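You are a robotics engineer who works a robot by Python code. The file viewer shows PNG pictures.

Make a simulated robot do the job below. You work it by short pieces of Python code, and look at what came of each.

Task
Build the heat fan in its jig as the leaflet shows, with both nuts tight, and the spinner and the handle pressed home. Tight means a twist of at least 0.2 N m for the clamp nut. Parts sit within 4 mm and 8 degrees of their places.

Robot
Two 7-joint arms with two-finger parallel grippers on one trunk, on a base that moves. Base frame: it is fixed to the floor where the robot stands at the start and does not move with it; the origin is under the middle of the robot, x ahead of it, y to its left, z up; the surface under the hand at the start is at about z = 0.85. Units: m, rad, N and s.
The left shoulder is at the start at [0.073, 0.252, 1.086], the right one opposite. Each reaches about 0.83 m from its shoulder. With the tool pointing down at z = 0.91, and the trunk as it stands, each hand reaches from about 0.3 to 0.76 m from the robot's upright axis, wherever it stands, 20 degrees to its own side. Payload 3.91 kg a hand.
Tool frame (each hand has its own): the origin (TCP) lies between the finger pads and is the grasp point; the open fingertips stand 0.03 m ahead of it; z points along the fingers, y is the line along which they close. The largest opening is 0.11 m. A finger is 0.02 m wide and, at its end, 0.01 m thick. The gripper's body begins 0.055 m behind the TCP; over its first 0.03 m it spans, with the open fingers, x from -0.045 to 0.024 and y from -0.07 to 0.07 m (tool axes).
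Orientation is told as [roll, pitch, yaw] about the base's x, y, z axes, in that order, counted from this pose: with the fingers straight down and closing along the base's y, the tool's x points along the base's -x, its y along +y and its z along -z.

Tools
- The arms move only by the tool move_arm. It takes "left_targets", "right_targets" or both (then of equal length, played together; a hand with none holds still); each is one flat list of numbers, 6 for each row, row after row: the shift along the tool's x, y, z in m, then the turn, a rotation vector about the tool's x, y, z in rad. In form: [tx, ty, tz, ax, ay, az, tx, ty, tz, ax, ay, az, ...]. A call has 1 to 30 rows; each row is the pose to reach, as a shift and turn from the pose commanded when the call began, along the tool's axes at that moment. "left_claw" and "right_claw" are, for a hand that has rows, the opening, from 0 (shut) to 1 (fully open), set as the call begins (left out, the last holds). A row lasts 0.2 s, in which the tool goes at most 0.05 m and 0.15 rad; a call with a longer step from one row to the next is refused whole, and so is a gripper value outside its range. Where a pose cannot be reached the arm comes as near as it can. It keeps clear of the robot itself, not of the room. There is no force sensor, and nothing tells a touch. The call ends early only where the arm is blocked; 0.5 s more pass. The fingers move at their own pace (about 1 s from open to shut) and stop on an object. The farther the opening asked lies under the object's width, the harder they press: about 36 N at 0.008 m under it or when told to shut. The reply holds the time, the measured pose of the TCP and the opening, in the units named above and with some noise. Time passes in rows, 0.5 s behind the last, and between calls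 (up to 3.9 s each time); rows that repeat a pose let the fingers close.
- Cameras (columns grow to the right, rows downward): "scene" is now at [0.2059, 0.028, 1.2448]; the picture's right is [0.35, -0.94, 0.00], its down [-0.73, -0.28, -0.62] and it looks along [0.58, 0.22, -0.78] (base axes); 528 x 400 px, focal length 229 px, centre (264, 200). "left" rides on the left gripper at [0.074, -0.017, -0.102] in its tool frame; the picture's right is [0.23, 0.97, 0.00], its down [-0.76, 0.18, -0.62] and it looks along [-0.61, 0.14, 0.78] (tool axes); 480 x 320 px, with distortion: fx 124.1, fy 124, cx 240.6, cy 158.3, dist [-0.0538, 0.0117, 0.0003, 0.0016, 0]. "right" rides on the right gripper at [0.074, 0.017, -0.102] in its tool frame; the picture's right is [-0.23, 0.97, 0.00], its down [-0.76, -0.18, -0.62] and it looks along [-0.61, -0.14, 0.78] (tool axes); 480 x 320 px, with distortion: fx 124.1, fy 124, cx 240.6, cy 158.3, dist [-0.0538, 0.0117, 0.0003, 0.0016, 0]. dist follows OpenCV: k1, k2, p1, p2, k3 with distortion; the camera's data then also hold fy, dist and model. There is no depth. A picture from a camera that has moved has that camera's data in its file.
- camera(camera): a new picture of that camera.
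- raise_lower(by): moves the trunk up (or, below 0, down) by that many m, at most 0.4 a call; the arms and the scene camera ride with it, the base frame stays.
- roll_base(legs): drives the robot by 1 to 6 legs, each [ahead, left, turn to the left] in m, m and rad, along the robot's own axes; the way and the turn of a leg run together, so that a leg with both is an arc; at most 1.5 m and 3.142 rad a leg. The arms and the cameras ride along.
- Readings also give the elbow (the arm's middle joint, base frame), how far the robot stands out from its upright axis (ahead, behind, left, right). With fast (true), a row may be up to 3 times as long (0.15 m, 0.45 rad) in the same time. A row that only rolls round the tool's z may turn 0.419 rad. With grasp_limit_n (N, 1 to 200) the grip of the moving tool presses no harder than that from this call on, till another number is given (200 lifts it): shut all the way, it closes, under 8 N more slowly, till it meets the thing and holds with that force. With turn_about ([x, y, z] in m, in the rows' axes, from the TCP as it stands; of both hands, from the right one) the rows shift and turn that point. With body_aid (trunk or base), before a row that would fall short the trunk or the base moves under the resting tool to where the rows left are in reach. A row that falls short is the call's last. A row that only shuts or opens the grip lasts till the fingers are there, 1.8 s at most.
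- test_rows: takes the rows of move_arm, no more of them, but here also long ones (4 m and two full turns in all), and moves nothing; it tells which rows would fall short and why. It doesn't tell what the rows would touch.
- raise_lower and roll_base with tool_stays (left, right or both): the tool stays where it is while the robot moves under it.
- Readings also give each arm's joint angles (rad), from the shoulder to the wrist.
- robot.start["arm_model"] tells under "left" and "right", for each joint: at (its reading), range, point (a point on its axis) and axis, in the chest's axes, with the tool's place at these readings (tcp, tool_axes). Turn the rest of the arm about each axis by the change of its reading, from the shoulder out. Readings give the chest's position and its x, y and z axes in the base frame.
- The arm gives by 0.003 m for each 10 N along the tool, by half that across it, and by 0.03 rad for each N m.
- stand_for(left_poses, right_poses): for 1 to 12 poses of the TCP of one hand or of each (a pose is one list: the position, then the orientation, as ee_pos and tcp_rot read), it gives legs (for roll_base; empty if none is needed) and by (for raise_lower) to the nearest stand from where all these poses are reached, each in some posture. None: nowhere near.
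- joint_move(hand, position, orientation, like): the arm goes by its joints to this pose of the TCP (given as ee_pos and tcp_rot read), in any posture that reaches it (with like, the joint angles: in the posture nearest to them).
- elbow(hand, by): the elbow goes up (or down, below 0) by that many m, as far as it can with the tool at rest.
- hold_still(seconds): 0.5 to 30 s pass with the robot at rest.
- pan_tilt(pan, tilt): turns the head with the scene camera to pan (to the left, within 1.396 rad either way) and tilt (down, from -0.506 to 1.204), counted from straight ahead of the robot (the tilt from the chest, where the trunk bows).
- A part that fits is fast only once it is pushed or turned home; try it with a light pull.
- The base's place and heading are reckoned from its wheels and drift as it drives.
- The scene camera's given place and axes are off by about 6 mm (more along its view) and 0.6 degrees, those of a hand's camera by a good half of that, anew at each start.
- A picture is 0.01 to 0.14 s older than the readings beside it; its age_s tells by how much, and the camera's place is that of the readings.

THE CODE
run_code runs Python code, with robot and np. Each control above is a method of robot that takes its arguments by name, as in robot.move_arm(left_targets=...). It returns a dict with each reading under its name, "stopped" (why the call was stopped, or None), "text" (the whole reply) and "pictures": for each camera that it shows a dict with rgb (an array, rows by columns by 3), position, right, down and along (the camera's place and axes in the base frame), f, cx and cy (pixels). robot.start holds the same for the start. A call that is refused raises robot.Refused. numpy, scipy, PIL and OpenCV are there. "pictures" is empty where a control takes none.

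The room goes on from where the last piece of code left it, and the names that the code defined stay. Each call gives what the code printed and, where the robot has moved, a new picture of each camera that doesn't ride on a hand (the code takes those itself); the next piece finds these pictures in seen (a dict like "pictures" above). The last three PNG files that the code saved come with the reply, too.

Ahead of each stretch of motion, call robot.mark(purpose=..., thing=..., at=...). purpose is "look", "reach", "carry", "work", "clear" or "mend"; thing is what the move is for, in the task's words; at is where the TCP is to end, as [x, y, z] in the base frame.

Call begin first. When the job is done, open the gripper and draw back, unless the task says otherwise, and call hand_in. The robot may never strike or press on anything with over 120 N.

Request:
begin()

```text
The code runs in /workdir/runs/start0.
time_s: 0.0
left_ee_pos: [0.4425, 0.4062, 1.1142]
left_tcp_rot: [0.001, -0.001, 0.0]
left_opening: 0.1102
left_joint angles: [0.209, 2.149, 0.59, 1.754, 2.143, -1.648, 0.471]
left_elbow: [0.1629, 0.5213, 1.2644]
right_ee_pos: [0.4857, -0.0008, 1.1199]
right_tcp_rot: [-0.001, -0.002, 0.0]
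right_opening: 0.1101
right_joint angles: [2.342, 0.117, -1.187, 1.382, -1.4, 2.011, -1.792]
right_elbow: [0.3944, -0.2617, 1.1762]
trunk travel left (down, up): [-0.35, 0.164]
robot x, y, heading: [0.0029, -0.0006, -0.0]
stands out: [0.53, 0.306, 0.601, 0.336]
chest position: [0.0563, 0.0005, 1.0968]
chest axes: [[0.8595, 0.0, -0.5112], [0.0, 1.0, 0.0], [0.5112, 0.0, 0.8595]]
head pan, tilt: [0.361, 0.899]
at 0 s; pictures: scene
```

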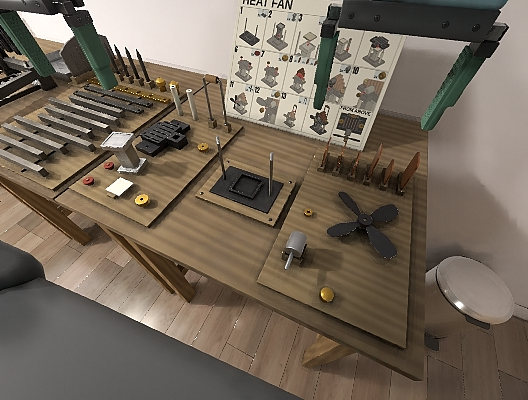

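```python
from PIL import Image
import cv2, json
print({k:v for k,v in robot.start.items() if k not in ('pictures','text')})
def save(p,name,s=2):
    im=Image.fromarray(p['rgb']); im=im.resize((im.width*s,im.height*s),Image.LANCZOS); im.save(name)
P={}
for c in ['scene','left','right']:
    r=robot.camera(camera=c)
    P[c]=r['pictures'][c]
    print({k:v for k,v in P[c].items() if k!='rgb'})
    save(P[c],c+'.png',3)
```

```text
{'stopped': None, 'time_s': 0.0, 'left_ee_pos': [0.4425, 0.4062, 1.1142], 'left_tcp_rot': [0.001, -0.001, 0.0], 'left_opening': 0.1102, 'left_joint angles': [0.209, 2.149, 0.59, 1.754, 2.143, -1.648, 0.471], 'left_elbow': [0.1629, 0.5213, 1.2644], 'right_ee_pos': [0.4857, -0.0008, 1.1199], 'right_tcp_rot': [-0.001, -0.002, 0.0], 'right_opening': 0.1101, 'right_joint angles': [2.342, 0.117, -1.187, 1.382, -1.4, 2.011, -1.792], 'right_elbow': [0.3944, -0.2617, 1.1762], 'trunk travel left (down, up)': [-0.35, 0.164], 'robot x, y, heading': [0.0029, -0.0006, -0.0], 'stands out': [0.53, 0.306, 0.601, 0.336], 'chest position': [0.0563, 0.0005, 1.0968], 'chest axes': [[0.8595, 0.0, -0.5112], [0.0, 1.0, 0.0], [0.5112, 0.0, 0.8595]], 'head pan, tilt': [0.361, 0.899], 'arm_model': {'left': {'at': [0.20996, 2.14902, 0.59027, 1.75406, 2.14396, -1.64829, 0.47072], 'range': [[-1.15192, 2.96706], [-0.40143, 2.56563], [-2.56563, 2.56563], [0.03491, 2.51327], [-2.86234, 2.86234], [-2.00713, 2.00713], [-3.00197, 3.00197]], 'point': [[0.02, 0.182, 0.0], [0.02, 0.252, 0.0], [0.0086, 0.3356, 0.0534], [0.0036, 0.5216, 0.1968], [0.0753, 0.5002, 0.2672], [0.2266, 0.4058, 0.376], [0.2547, 0.4059, 0.3288]], 'axis': [[0.0, -1.0, 0.0], [0.978, 0.0, 0.2084], [0.1139, -0.8374, -0.5346], [0.6893, 0.4541, -0.5645], [-0.7242, 0.4517, -0.5211], [-0.3892, -0.8915, -0.2318], [-0.5115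, -0.0001, 0.8593]], 'slides': [False, False, False, False, False, False, False], 'tcp': [0.3238, 0.4059, 0.2128], 'tool_axes': [[-0.8593, -0.0006, -0.5115], [-0.0006, 1.0, -0.0002], [0.5115, 0.0001, -0.8593]]}, 'right': {'at': [2.34276, 0.11711, -1.1877, 1.38213, -1.4001, 2.00992, -1.7928], 'range': [[-1.15192, 2.96706], [-0.40143, 2.56563], [-2.56563, 2.56563], [0.03491, 2.51327], [-2.86234, 2.86234], [-2.00713, 2.00713], [-3.00197, 3.00197]], 'point': [[0.02, -0.182, 0.0], [0.02, -0.252, 0.0], [0.0911, -0.2637, 0.0692], [0.2514, -0.2632, 0.2408], [0.2688, -0.1851, 0.3053], [0.2591, -0.0006, 0.4029], [0.2872, -0.0006, 0.3556]], 'axis': [[0.0, -1.0, 0.0], [0.6975, 0.0, -0.7166], [0.7117, -0.1168, 0.6927], [-0.6782, -0.3713, 0.6342], [-0.0465, 0.8829, 0.4672], [-0.8379, 0.2202, -0.4994], [0.512, 0.0, -0.859]], 'slides': [False, False, False, False, False, False, False], 'tcp': [0.3564, -0.0006, 0.2396], 'tool_axes': [[-0.859, 0.0, -0.512], [0.0, 1.0, -0.0001], [0.512, 0.0, -0.859]]}}}
{'position': array([0.2059, 0.028 , 1.2448]), 'right': array([ 0.3542, -0.9352,  0.    ]), 'down': array([-0.7322, -0.2773, -0.6221]), 'along': array([ 0.5817,  0.2203, -0.783 ]), 'f': 229.2, 'cx': 264.0, 'cy': 200.0, 'age_s': 0.084}
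{'position': array([0.3701, 0.3887, 1.2164]), 'right': array([-0.2271,  0.9739, -0.    ]), 'down': array([0.7605, 0.1774, 0.6246]), 'along': array([ 0.6083,  0.1418, -0.7809]), 'f': 124.1, 'cx': 240.6, 'cy': 158.3, 'fy': 124.0, 'dist': array([-0.0538,  0.0117,  0.0003,  0.0016,  0.    ]), 'model': 'radial', 'age_s': 0.081}
{'position': array([0.4105, 0.0157, 1.2226]), 'right': array([ 2.274e-01,  9.739e-01, -4.000e-04]), 'down': array([ 0.7622, -0.1777,  0.6224]), 'along': array([ 0.606 , -0.1419, -0.7827]), 'f': 124.1, 'cx': 240.6, 'cy': 158.3, 'fy': 124.0, 'dist': array([-0.0538,  0.0117,  0.0003,  0.0016,  0.    ]), 'model': 'radial', 'age_s': 0.076}
at 0 s; pictures: scene.png, left.png, right.png
```

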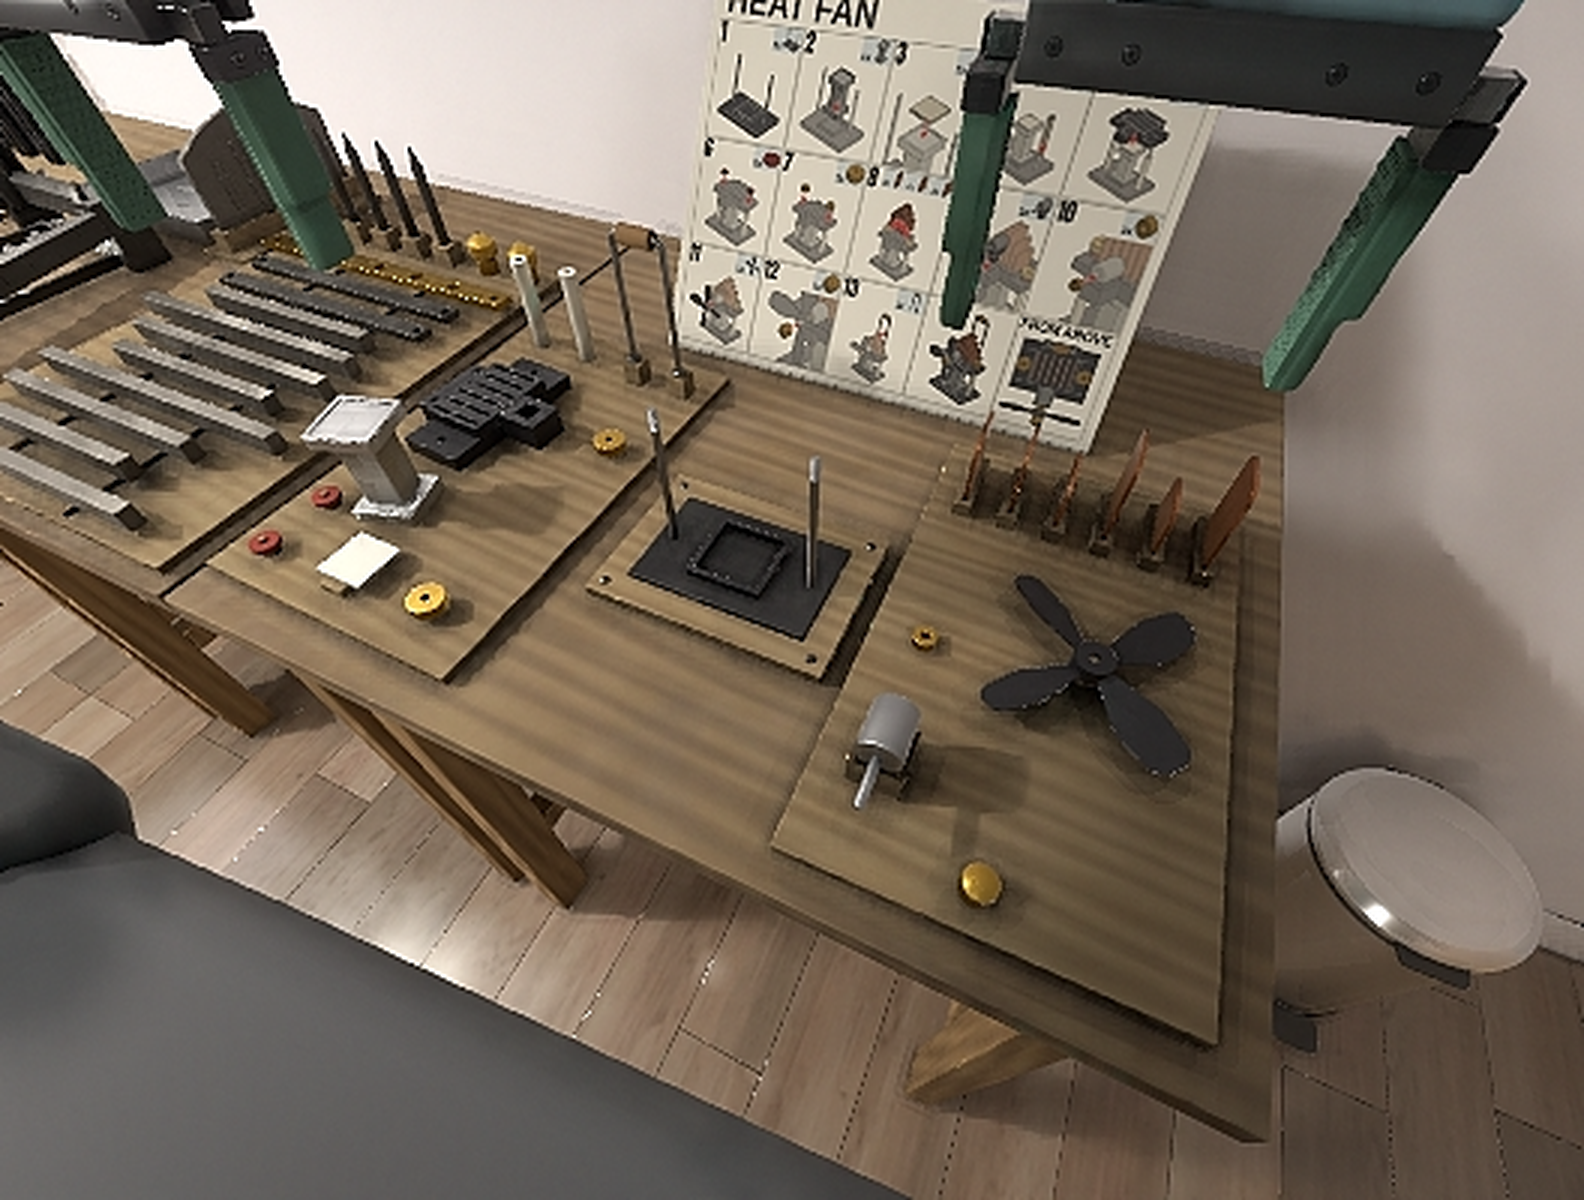

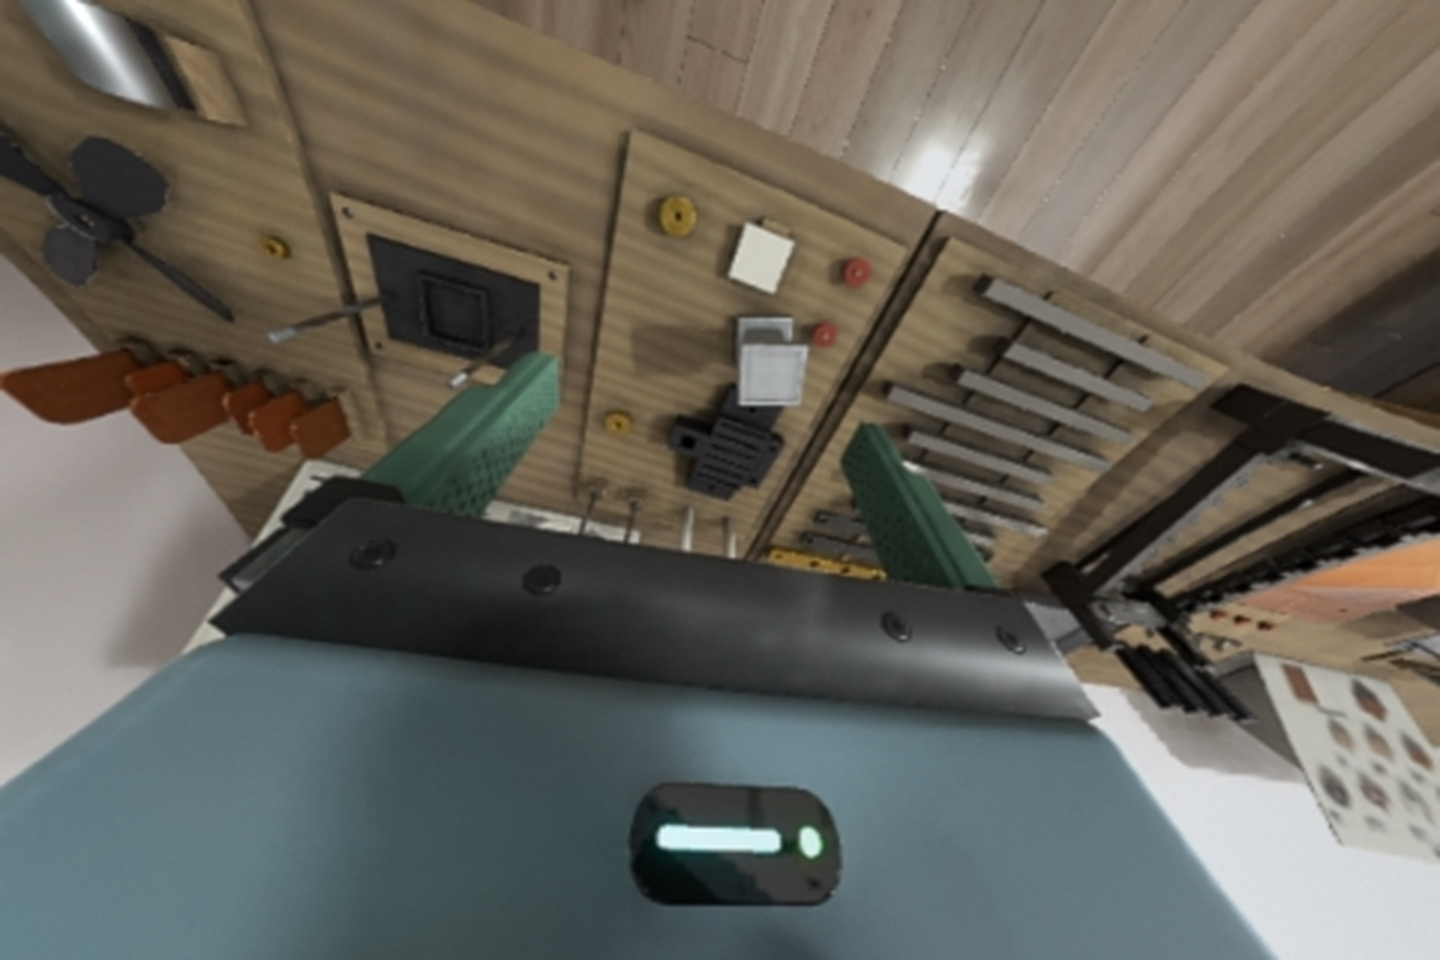

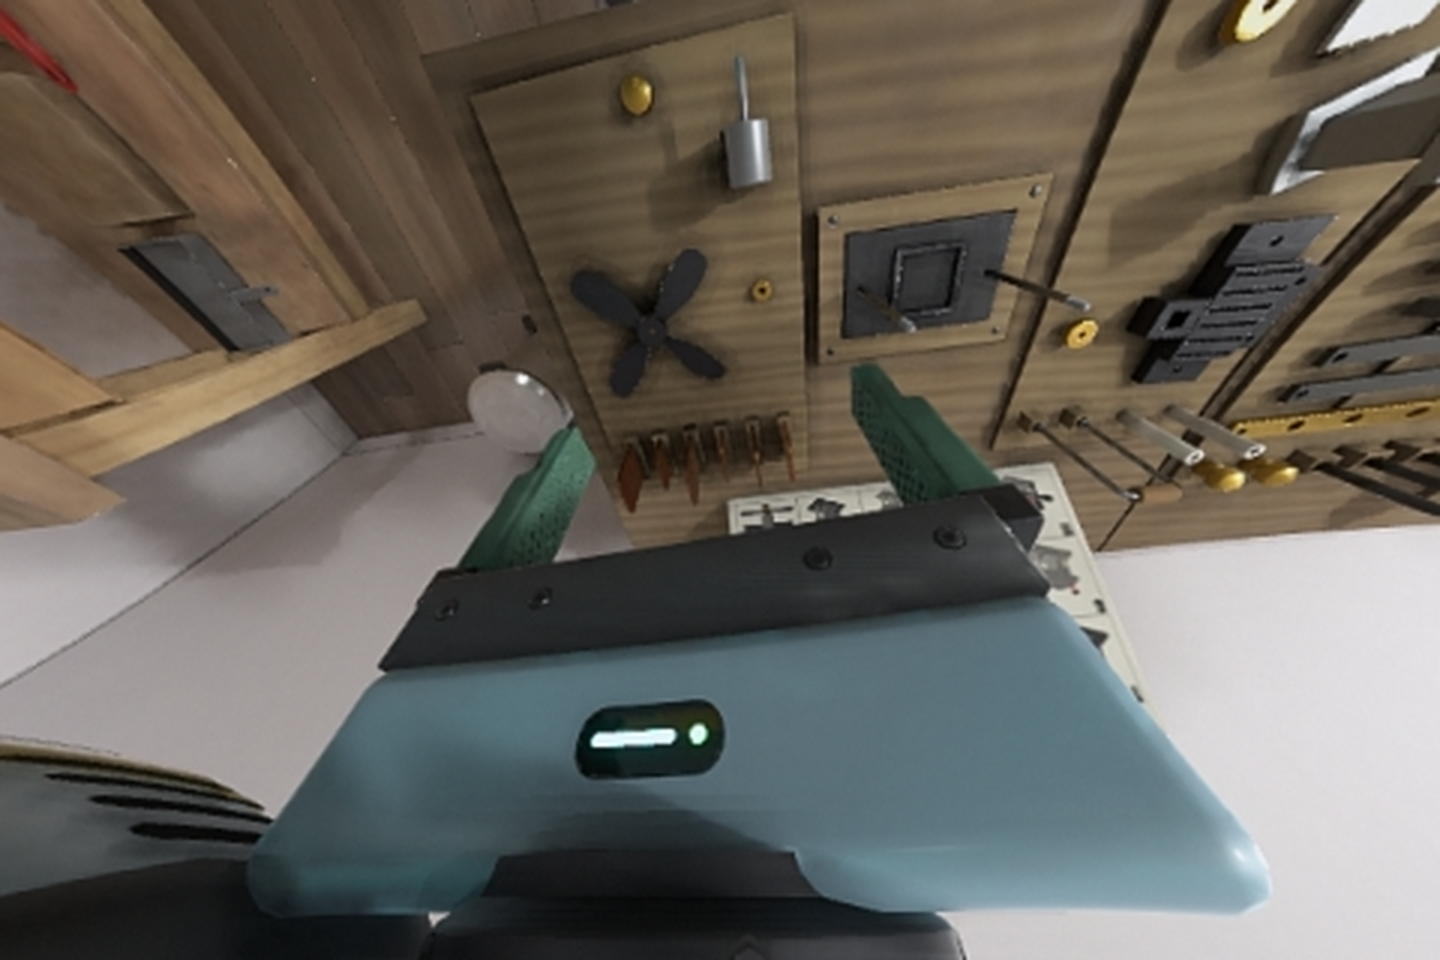

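```python
def grab(c,n=6):
    ims=[]
    for i in range(n):
        p=robot.camera(camera=c)['pictures'][c]
        ims.append(p['rgb'].astype(float))
    p=dict(p); p['rgb']=np.mean(ims,0).round().astype(np.uint8); p['sd']=np.std(ims,0).mean()
    return p
def crop(p,box,s,name):
    im=Image.fromarray(p['rgb']).crop(box); im=im.resize((im.width*s,im.height*s),Image.BICUBIC); im.save(name)
S0=grab('scene',8); print(S0['sd'])
crop(S0,(220,0,410,155),8,'a.png')
crop(S0,(50,60,250,235),7,'b.png')
crop(S0,(190,130,430,320),6,'c.png')
L0=grab('left');R0=grab('right')
r=robot.hold_still if False else None
```

```text
0.708342440193614
at 0 s; pictures: a.png, b.png, c.png
```

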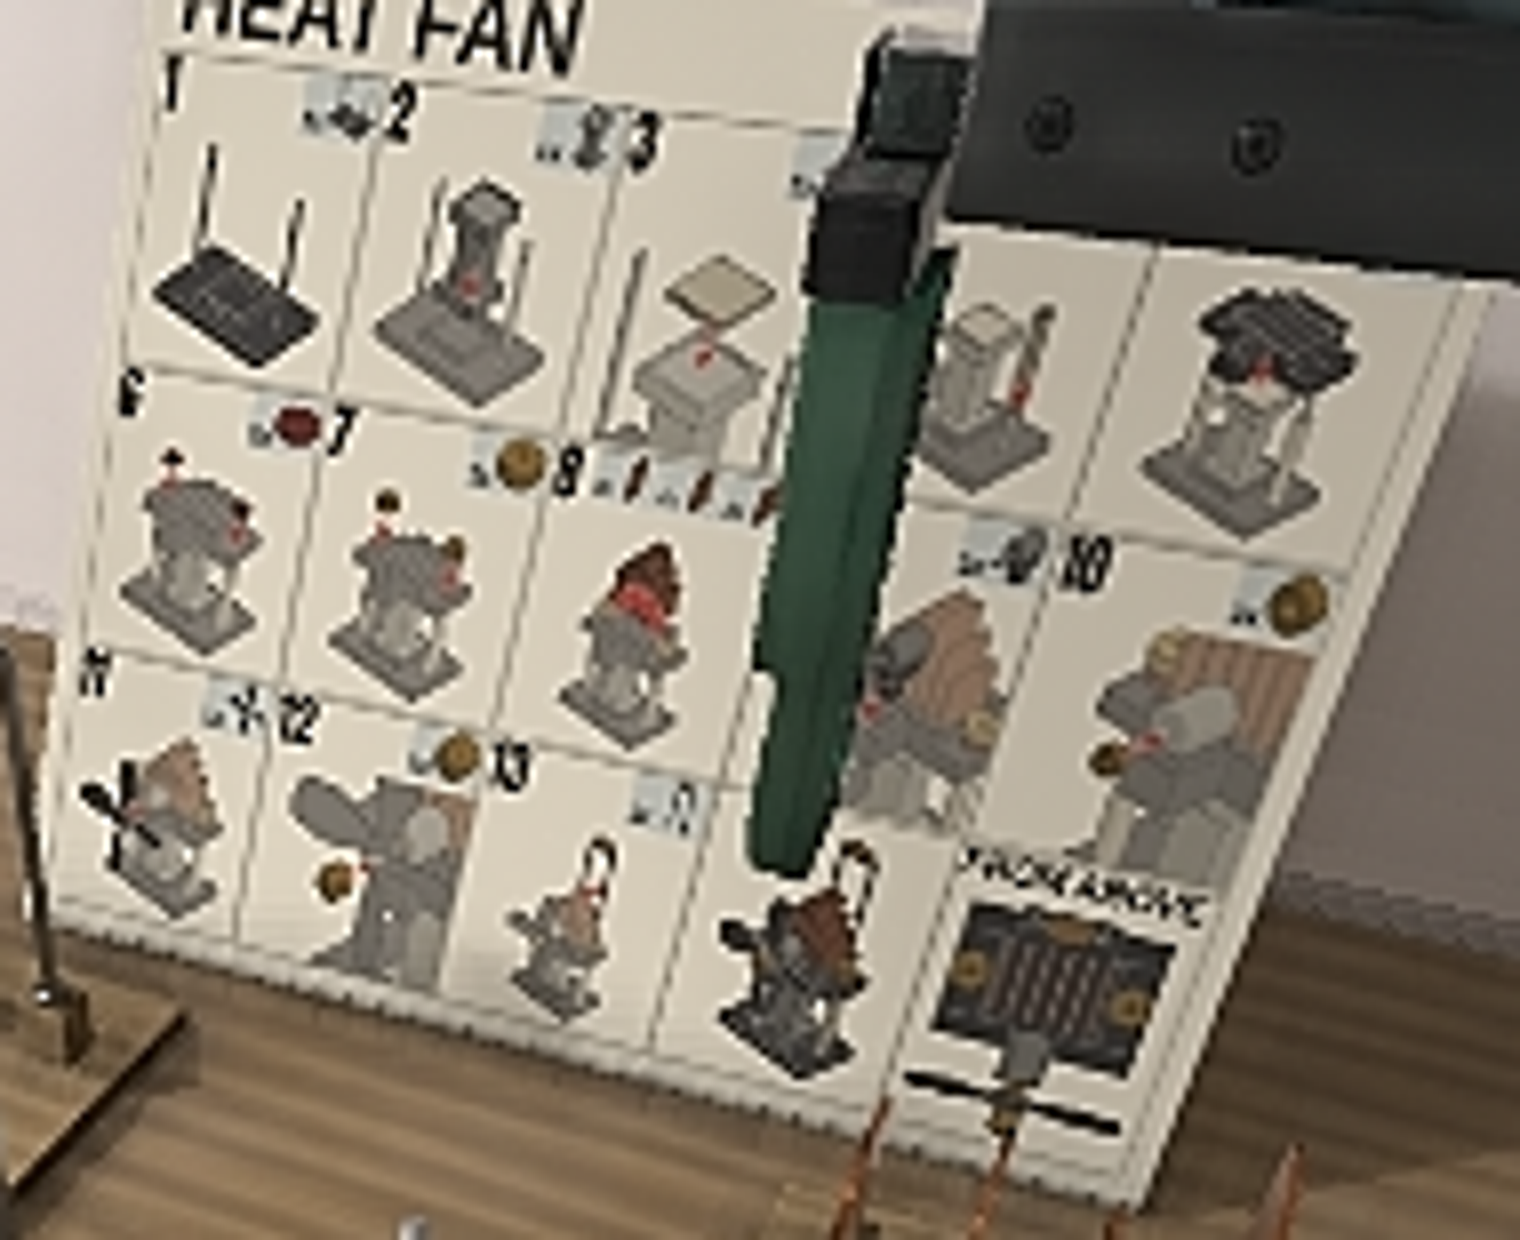

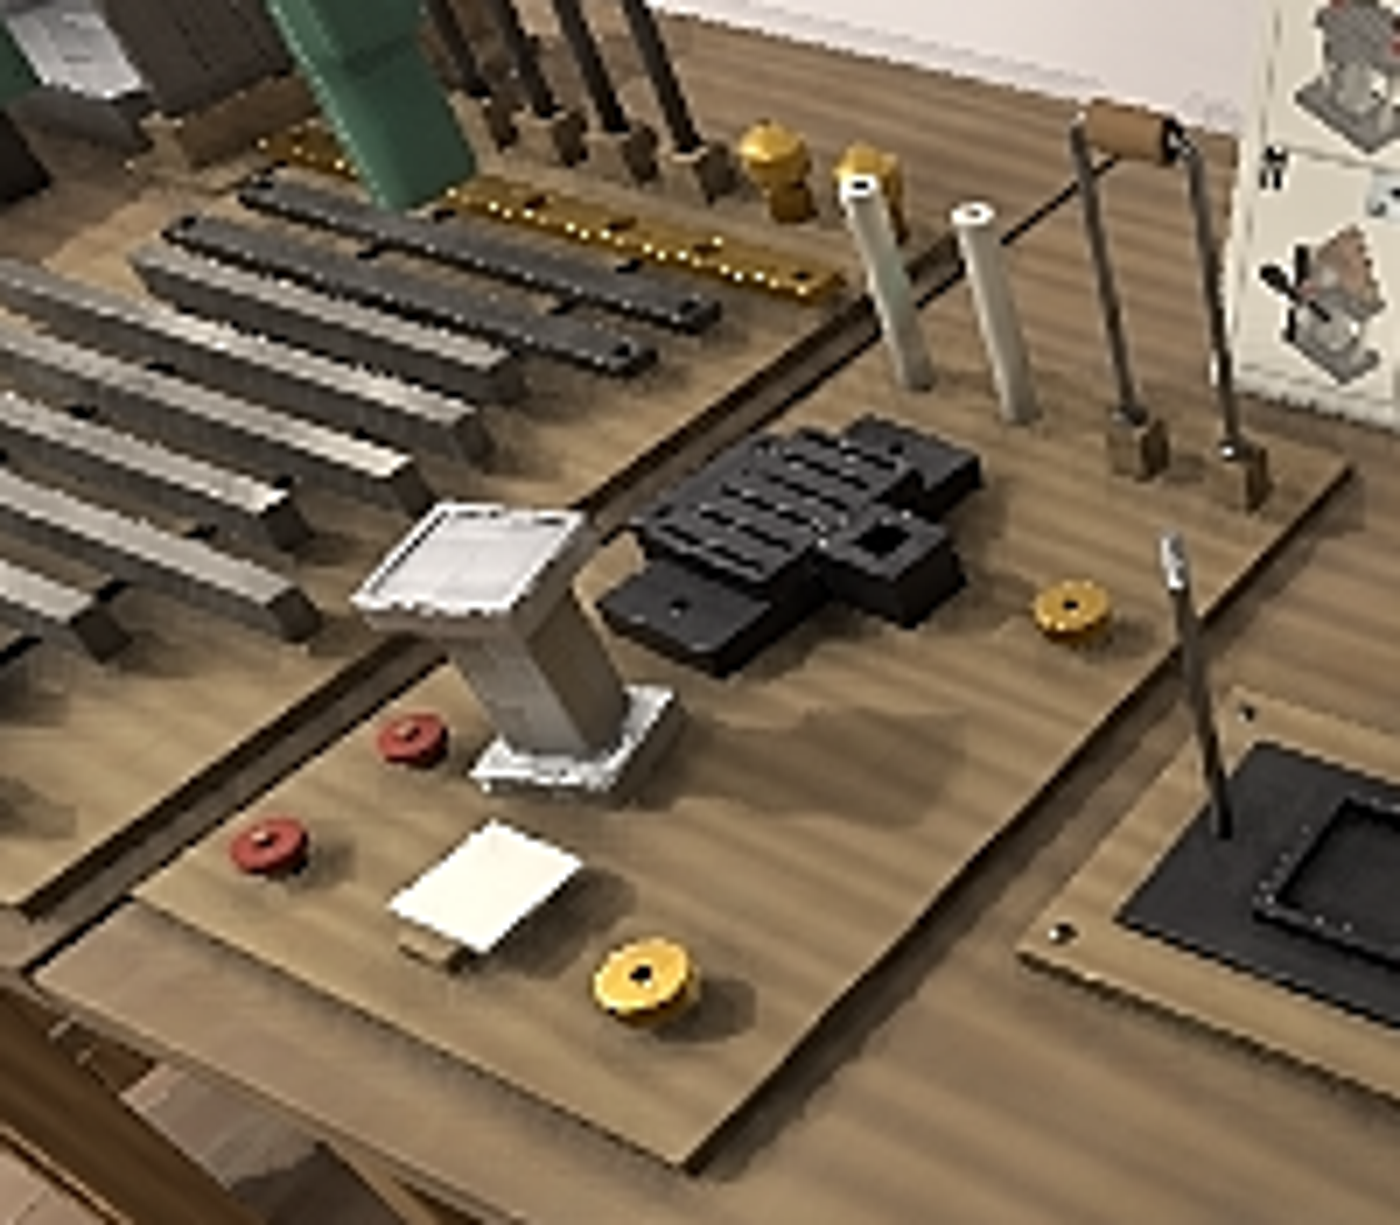

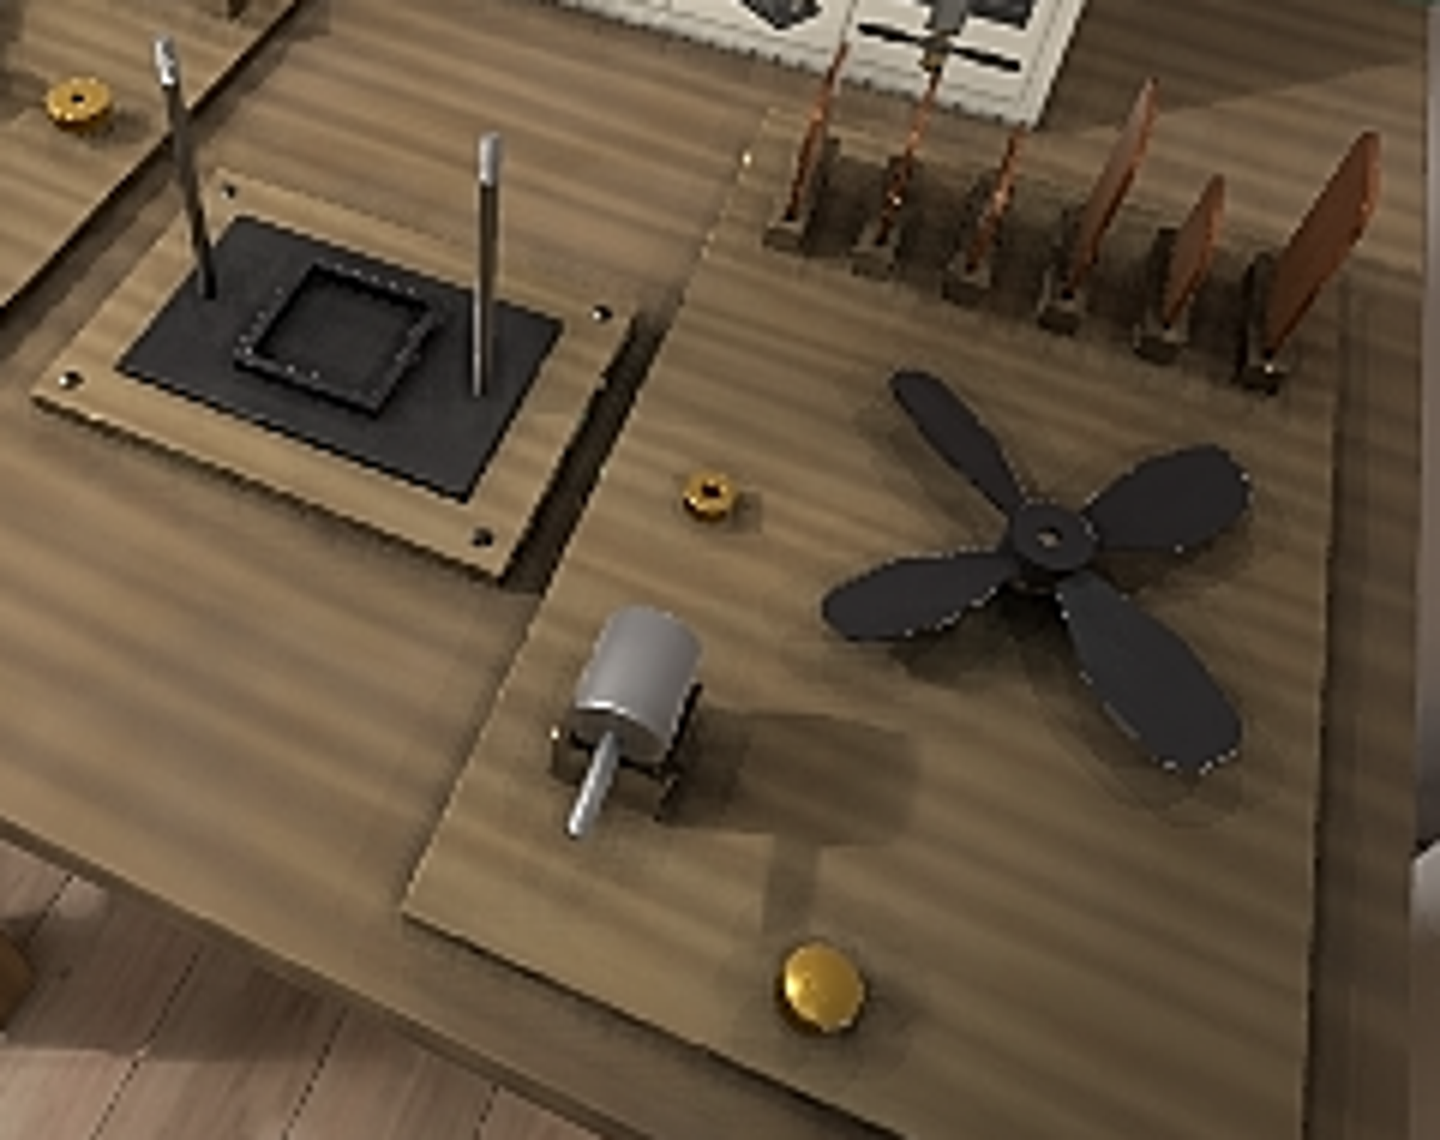

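```python
from scipy.spatial.transform import Rotation as Rot
from scipy.optimize import least_squares
def camR(p): return np.array([p['right'],p['down'],p['along']]).T
def Kd(p):
    K=np.array([[p['f'],0,p['cx']],[0,p.get('fy',p['f']),p['cy']],[0,0,1.]]); d=np.array(p.get('dist',np.zeros(5)),float); return K,d
def ray(p,u,v):
    K,d=Kd(p)
    n=cv2.undistortPointsIter(np.array([[[u,v]]],float),K,d,None,None,(cv2.TERM_CRITERIA_COUNT|cv2.TERM_CRITERIA_EPS,50,1e-9))[0,0]
    w=camR(p)@np.array([n[0],n[1],1]); return np.array(p['position']),w/np.linalg.norm(w)
def onz(p,u,v,z):
    o,w=ray(p,u,v); return o+w*(z-o[2])/w[2]
def proj(p,X):
    X=np.atleast_2d(np.array(X,float)); K,d=Kd(p)
    c=(X-np.array(p['position']))@camR(p)
    return cv2.projectPoints(c,np.zeros(3),np.zeros(3),K,d)[0][:,0]
def tri(obs):
    A=np.zeros((3,3));b=np.zeros(3)
    for p,u,v in obs:
        o,w=ray(p,u,v);M=np.eye(3)-np.outer(w,w);A+=M;b+=M@o
    X=np.linalg.solve(A,b)
    return X,[np.round(proj(p,X)[0]-[u,v],1) for p,u,v in obs]
np.set_printoptions(precision=4,suppress=True,linewidth=160)
from PIL import ImageDraw
def gcrop(p,box,s,name,step=10,marks=None,gamma=1.0):
    a=p['rgb']
    if gamma!=1: a=(255*(a/255.)**gamma).astype(np.uint8)
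    im=Image.fromarray(a).crop(box); im=im.resize((im.width*s,im.height*s),Image.BICUBIC); d=ImageDraw.Draw(im)
    for u in range((box[0]//step+1)*step,box[2],step):
        x=(u-box[0]+.5)*s; d.line([x,0,x,8],fill=(0,255,255)); d.text((x+2,8),str(u),fill=(0,255,255))
    for v in range((box[1]//step+1)*step,box[3],step):
        y=(v-box[1]+.5)*s; d.line([0,y,8,y],fill=(0,255,255)); d.text((10,y-5),str(v),fill=(0,255,255))
    if marks is not None:
        for u,v in marks:
            x=(u-box[0]+.5)*s;y=(v-box[1]+.5)*s; d.ellipse([x-2,y-2,x+2,y+2],fill=(255,0,255))
    im.save(name)
gcrop(L0,(80,30,310,190),7,'a.png',gamma=.8)
gcrop(R0,(180,0,480,190),5,'b.png',gamma=.8)
for n,(u,v) in dict(jigFL=(201.5,193.3),jigFR=(270.3,219.5),jigBR=(290.3,182.2),jigBL=(228,161.5)).items(): print(n,onz(S0,u,v,.86))
```

```text
jigFL [0.4607 0.2712 0.86  ]
jigFR [0.4495 0.1067 0.86  ]
jigBR [0.5616 0.0985 0.86  ]
jigBL [0.574  0.2627 0.86  ]
at 0 s; pictures: a.png, b.png
```

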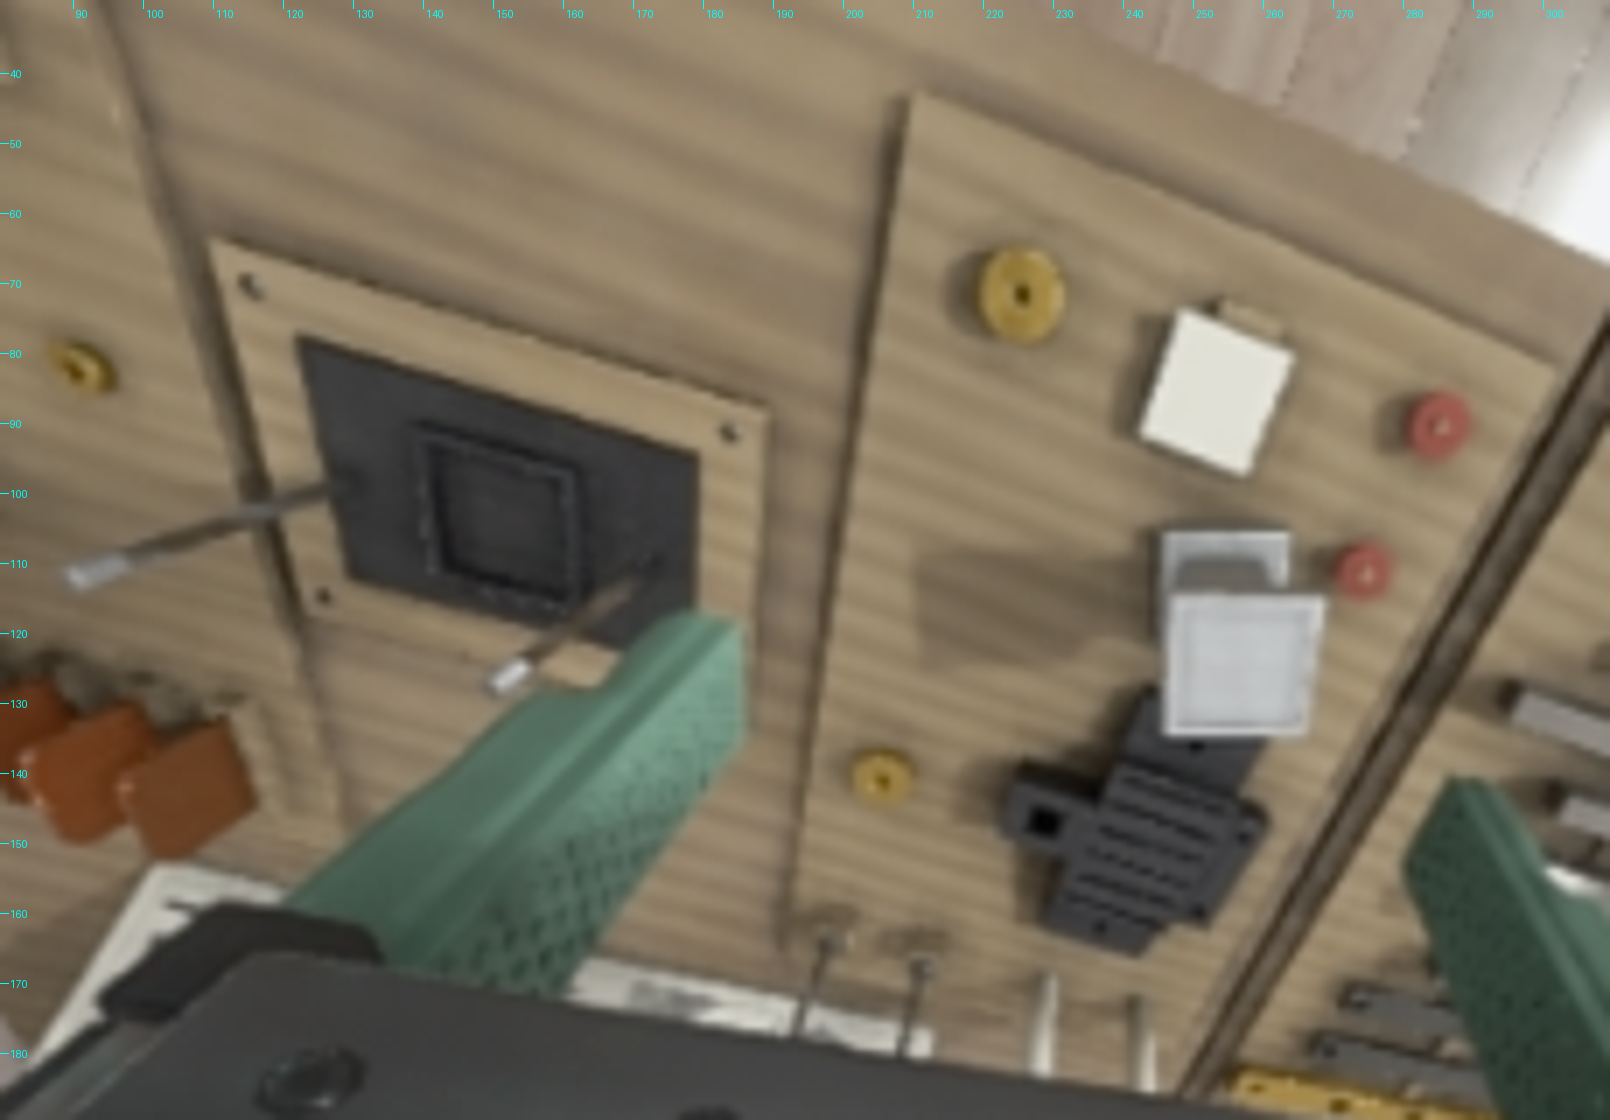

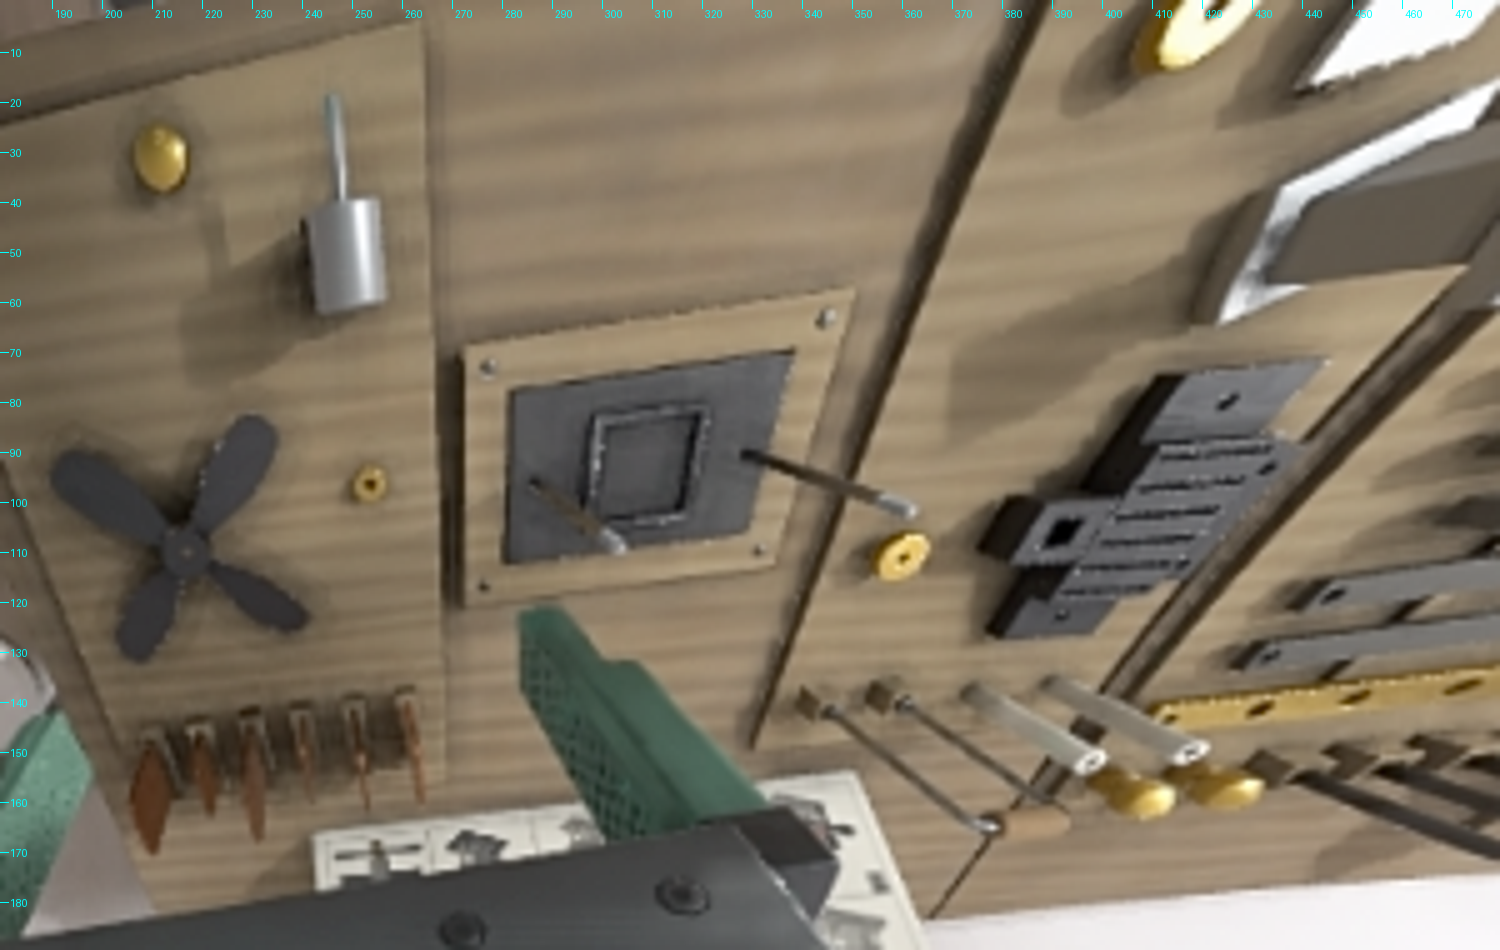

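```python
obs={
'FL':[(S0,201.2,192.8),(L0,183.6,91.2),(R0,344.7,63.1)],
'FR':[(S0,269.8,219.2),(L0,115.4,70.5),(R0,277.1,72.9)],
'BR':[(S0,289.8,181.7),(L0,125.6,114.8),(R0,276.3,116.7)],
'BL':[(S0,227.7,161.2),(R0,331.3,109.5)],
'rodL':[(S0,216.5,136.5),(L0,150.5,127.2),(R0,361.1,101.5)],
'rodR':[(S0,271.2,152.5),(L0,90.2,112.1),(R0,303.3,108.5)],
'nut1':[(S0,141.4,198.6),(L0,225.6,71.4)],
'nut2':[(S0,202.5,145.8),(L0,205.5,141.1),(R0,360.1,110.9)],
'collar':[(S0,307.8,211.3),(L0,90.5,82.5),(R0,253.5,96.3)],
'hub':[(S0,364.3,219.3),(R0,216.8,110)],
'sl1':[(S0,172.4,86),(R0,417.7,149.2)],
'sl2':[(S0,188.6,90),(R0,397.5,151.7)],
'hole1':[(S0,146.8,146),(L0,250.3,136),(R0,425,79.5)],
'hole2':[(S0,177,122.5),(L0,236.8,162),(R0,391.9,122.5)],
'red1':[(S0,87,179.5),(L0,285.3,90.5)],
'red2':[(S0,108,164.3),(L0,274.8,111.5)],
'tipshaft':[(S0,285.5,268.3),(R0,246,19)],
}
for k,o in obs.items(): print(k,*tri(o))
for i in range(5):
    r=robot.camera(camera='left'); p=r['pictures']['left']
    print(p['position'],p['along'],p['right'],{k:v for k,v in r.items() if k in('left_ee_pos','left_tcp_rot','left_opening','time_s')})
print(r.keys()); print(r['text'])
```

```text
FL [0.4604 0.2611 0.8655] [array([3.8, 0.3]), array([ 0.9, -0.1]), array([ 3.4, -2.1])]
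FR [0.4474 0.1007 0.8678] [array([ 3.1, -0.1]), array([0.9, 0.1]), array([ 1.9, -1.5])]
BR [0.5562 0.0921 0.8703] [array([ 3. , -0.2]), array([ 0.6, -0.5]), array([ 1.8, -0.7])]
BL [0.5807 0.2624 0.8498] [array([2.1, 1.7]), array([2.6, 0.1])]
rodL [0.5145 0.2322 0.9805] [array([4.1, 0.7]), array([ 1.1, -0.3]), array([ 4.7, -1.6])]
rodR [0.5046 0.1211 0.9834] [array([3.6, 0.4]), array([ 1. , -0.4]), array([ 3.2, -0.9])]
nut1 [0.3917 0.3608 0.8849] [array([ 1.2, -0.8]), array([ 0.6, -1.1])]
nut2 [0.5879 0.3283 0.8779] [array([3.6, 0.6]), array([ 0.7, -0.7]), array([ 3.4, -0.5])]
collar [0.4858 0.0358 0.876 ] [array([ 2.7, -0. ]), array([0.6, 0.1]), array([ 1.5, -1. ])]
hub [ 0.4958 -0.0663  0.8868] [array([1.9, 0.3]), array([ 1.1, -0.4])]
sl1 [0.7314 0.5029 0.929 ] [array([1.7, 2.5]), array([3.8, 1. ])]
sl2 [0.7279 0.447  0.9289] [array([1.7, 2.4]), array([3.4, 1. ])]
hole1 [0.541  0.4621 0.8736] [array([3.9, 0.8]), array([ 0.9, -0.7]), array([ 5.7, -1.4])]
hole2 [0.649  0.4424 0.8782] [array([3.9, 1.4]), array([ 0.7, -0.8]), array([ 4.8, -0. ])]
red1 [0.3961 0.509  0.8816] [array([ 2. , -0.9]), array([ 1.3, -1.4])]
red2 [0.4503 0.5034 0.8817] [array([ 1.5, -0.9]), array([ 1. , -1.2])]
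tipshaft [0.3486 0.0428 0.896 ] [array([1.9, 0.8]), array([ 1.7, -0.5])]
[0.3701 0.3887 1.2164] [ 0.6083  0.1418 -0.7809] [-0.2271  0.9739 -0.    ] {}
[0.3701 0.3887 1.2164] [ 0.6083  0.1418 -0.7809] [-0.2271  0.9739 -0.    ] {}
[0.3701 0.3887 1.2164] [ 0.6083  0.1418 -0.7809] [-0.2271  0.9739 -0.    ] {}
[0.3701 0.3887 1.2164] [ 0.6083  0.1418 -0.7809] [-0.2271  0.9739 -0.    ] {}
[0.3701 0.3887 1.2164] [ 0.6083  0.1418 -0.7809] [-0.2271  0.9739 -0.    ] {}
dict_keys(['stopped', 'text', 'taken', 'pictures'])
taken
at 0 s; pictures: none, as the robot has not moved
```

```python
S0['cam']='scene';L0['cam']='left';R0['cam']='right'
CAL={c:np.zeros(6) for c in ('scene','left','right')}
def cor(p,cal=None):
    c=CAL[p['cam']] if cal is None else cal
    R=camR(p); U,_,Vt=np.linalg.svd(R);R=U@Vt
    q=dict(p); q['position']=np.array(p['position'])+R@c[:3]
    R2=R@Rot.from_rotvec(c[3:]).as_matrix()
    q['right'],q['down'],q['along']=R2.T
    return q
def BA(obs,verbose=True,w=1.0):
    names=list(obs); X0=np.array([tri(obs[k])[0] for k in names]); cams=['scene','left','right']
    sig={'scene':np.array([.004,.004,.008,.007,.007,.007]),'left':np.array([.0025,.0025,.004,.004,.004,.004]),'right':np.array([.0025,.0025,.004,.004,.004,.004])}
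    def f(x):
        cal={c:x[6*i:6*i+6] for i,c in enumerate(cams)}; X=x[18:].reshape(-1,3); r=[]; cache={}
        for k,Xk in zip(names,X):
            for p,u,v in obs[k]:
                if id(p) not in cache: cache[id(p)]=cor(p,cal[p['cam']])
                r+=list((proj(cache[id(p)],Xk)[0]-[u,v])/0.3)
        for c in cams: r+=list(cal[c]/sig[c]*w)
        return np.array(r)
    s=least_squares(f,np.r_[np.zeros(18),X0.ravel()],x_scale=1e-3)
    cal={c:s.x[6*i:6*i+6] for i,c in enumerate(cams)}; X=dict(zip(names,s.x[18:].reshape(-1,3)))
    if verbose:
        for c in cams: print(c,cal[c])
        for k in names: print(k,X[k],[np.round(proj(cor(p,cal[p['cam']]),X[k])[0]-[u,v],1) for p,u,v in obs[k]])
    return cal,X
cal,X=BA(obs)
```

```text
scene [ 0.0023  0.0005  0.003  -0.0007  0.0091  0.0048]
left [ 0.0001 -0.001   0.0049  0.0032  0.0012 -0.0006]
right [ 0.0005  0.0008 -0.0064 -0.0018  0.0043  0.001 ]
FL [0.4611 0.2614 0.8652] [array([ 0.2, -0.1]), array([0.1, 0. ]), array([-0. , -0.2])]
FR [0.4484 0.1008 0.8648] [array([ 0.1, -0.1]), array([ 0.1, -0.1]), array([0. , 0.1])]
BR [0.5586 0.0917 0.866 ] [array([ 0.2, -0.2]), array([ 0.1, -0.1]), array([-0. , -0.2])]
BL [0.5733 0.2533 0.863 ] [array([0., 0.]), array([0., 0.])]
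rodL [0.5156 0.2329 0.9795] [array([ 0.1, -0. ]), array([0. , 0.3]), array([-0. , -0.3])]
rodR [0.5065 0.1216 0.9804] [array([-0. ,  0.2]), array([-0., -0.]), array([0.1, 0.2])]
nut1 [0.396  0.3597 0.8778] [array([-0.2,  0.2]), array([-0.2,  0.2])]
nut2 [0.5884 0.328  0.8779] [array([ 0. , -0.1]), array([ 0. , -0.1]), array([0. , 0.1])]
collar [0.4876 0.0349 0.8715] [array([-0. ,  0.1]), array([-0.1,  0.1]), array([0.1, 0.1])]
hub [ 0.4954 -0.0684  0.8864] [array([0., 0.]), array([ 0., -0.])]
sl1 [0.7064 0.4701 0.9502] [array([-0.1, -0.1]), array([-0.1, -0.1])]
sl2 [0.7048 0.4195 0.9488] [array([-0.1, -0.1]), array([-0.1, -0.1])]
hole1 [0.5396 0.4585 0.8776] [array([-0.3, -0.2]), array([-0. , -0.3]), array([-0.1,  0.2])]
hole2 [0.6489 0.4405 0.8794] [array([0.4, 0.5]), array([-0.,  0.]), array([0.5, 0.4])]
red1 [0.4007 0.5087 0.8751] [array([ 0.1, -0.1]), array([ 0.1, -0.1])]
red2 [0.4558 0.5037 0.8735] [array([-0.,  0.]), array([-0. ,  0.1])]
tipshaft [0.3468 0.0413 0.9047] [array([-0.2, -0.1]), array([-0.2,  0. ])]
at 0 s; pictures: none, as the robot has not moved
```

```python
CAL.update(cal)
def T(*o):
    X,r=tri([(cor(p),u,v) for p,u,v in o]); return X,r
col=[T((S0,122.5,146.9),(L0,246.6,114.5)),T((S0,99.8,145.6),(L0,268.9,114.8)),T((S0,112.5,131.5),(L0,266.1,134.4)),T((S0,133.4,132.6),(L0,245.9,134.6))]
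mod=[T((S0,119.1,195.5),(L0,248.4,73.5)),T((S0,104.9,189.2),(L0,264.6,79.8)),T((S0,120.1,176.6),(L0,257.9,97.5)),T((S0,132.9,182.6),(L0,242.2,91.5))]
for q in (col,mod):
    Q=np.array([a for a,b in q]); 
    for a in q: print(a)
    e=np.roll(Q,-1,0)-Q; print('c',Q.mean(0),np.linalg.norm(e,axis=1),np.degrees(np.arctan2(e[:,1],e[:,0])))
print('tray corner',T((S0,147.8,225.5),(L0,209.8,42.6)))
print('leaf BR',T((S0,362,151),(R0,241.8,166)))
print('leaf BL',onz(cor(S0),225,116,.85))
gcrop(S0,(190,130,300,230),13,'a.png',gamma=.6)
gcrop(S0,(75,110,200,215),12,'b.png',gamma=.7)
gcrop(R0,(265,50,370,125),14,'c.png',gamma=.7)
```

```text
(array([0.4589, 0.4228, 0.9442]), [array([-0.1,  0.1]), array([-0.1,  0.1])])
(array([0.448 , 0.4707, 0.9429]), [array([ 0.2, -0.1]), array([ 0.1, -0.2])])
(array([0.4946, 0.4811, 0.9433]), [array([ 0., -0.]), array([ 0., -0.])])
(array([0.5054, 0.4336, 0.945 ]), [array([ 0., -0.]), array([ 0., -0.])])
c [0.4767 0.452  0.9439] [0.0492 0.0478 0.0487 0.0478] [ 102.8383   12.5421  -77.1382 -166.9059]
(array([0.3883, 0.4111, 0.8748]), [array([-0.2,  0.1]), array([-0.1,  0.1])])
(array([0.3917, 0.4513, 0.875 ]), [array([-0.2,  0.1]), array([-0.1,  0.1])])
(array([0.4328, 0.4481, 0.8745]), [array([-0.2,  0.1]), array([-0.1,  0.1])])
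(array([0.4273, 0.4065, 0.877 ]), [array([ 0.2, -0.1]), array([ 0.1, -0.2])])
c [0.41   0.4292 0.8753] [0.0404 0.0412 0.0421 0.0393] [ 85.2375  -4.4461 -97.5876 173.2371]
tray corner (array([0.3528, 0.3174, 0.8637]), [array([-0.2,  0.1]), array([-0.1,  0.2])])
leaf BR (array([ 0.736 , -0.0522,  0.857 ]), [array([0.2, 0. ]), array([ 0.1, -0. ])])
leaf BL [0.7682 0.3586 0.85  ]
at 0 s; pictures: a.png, b.png, c.png
```

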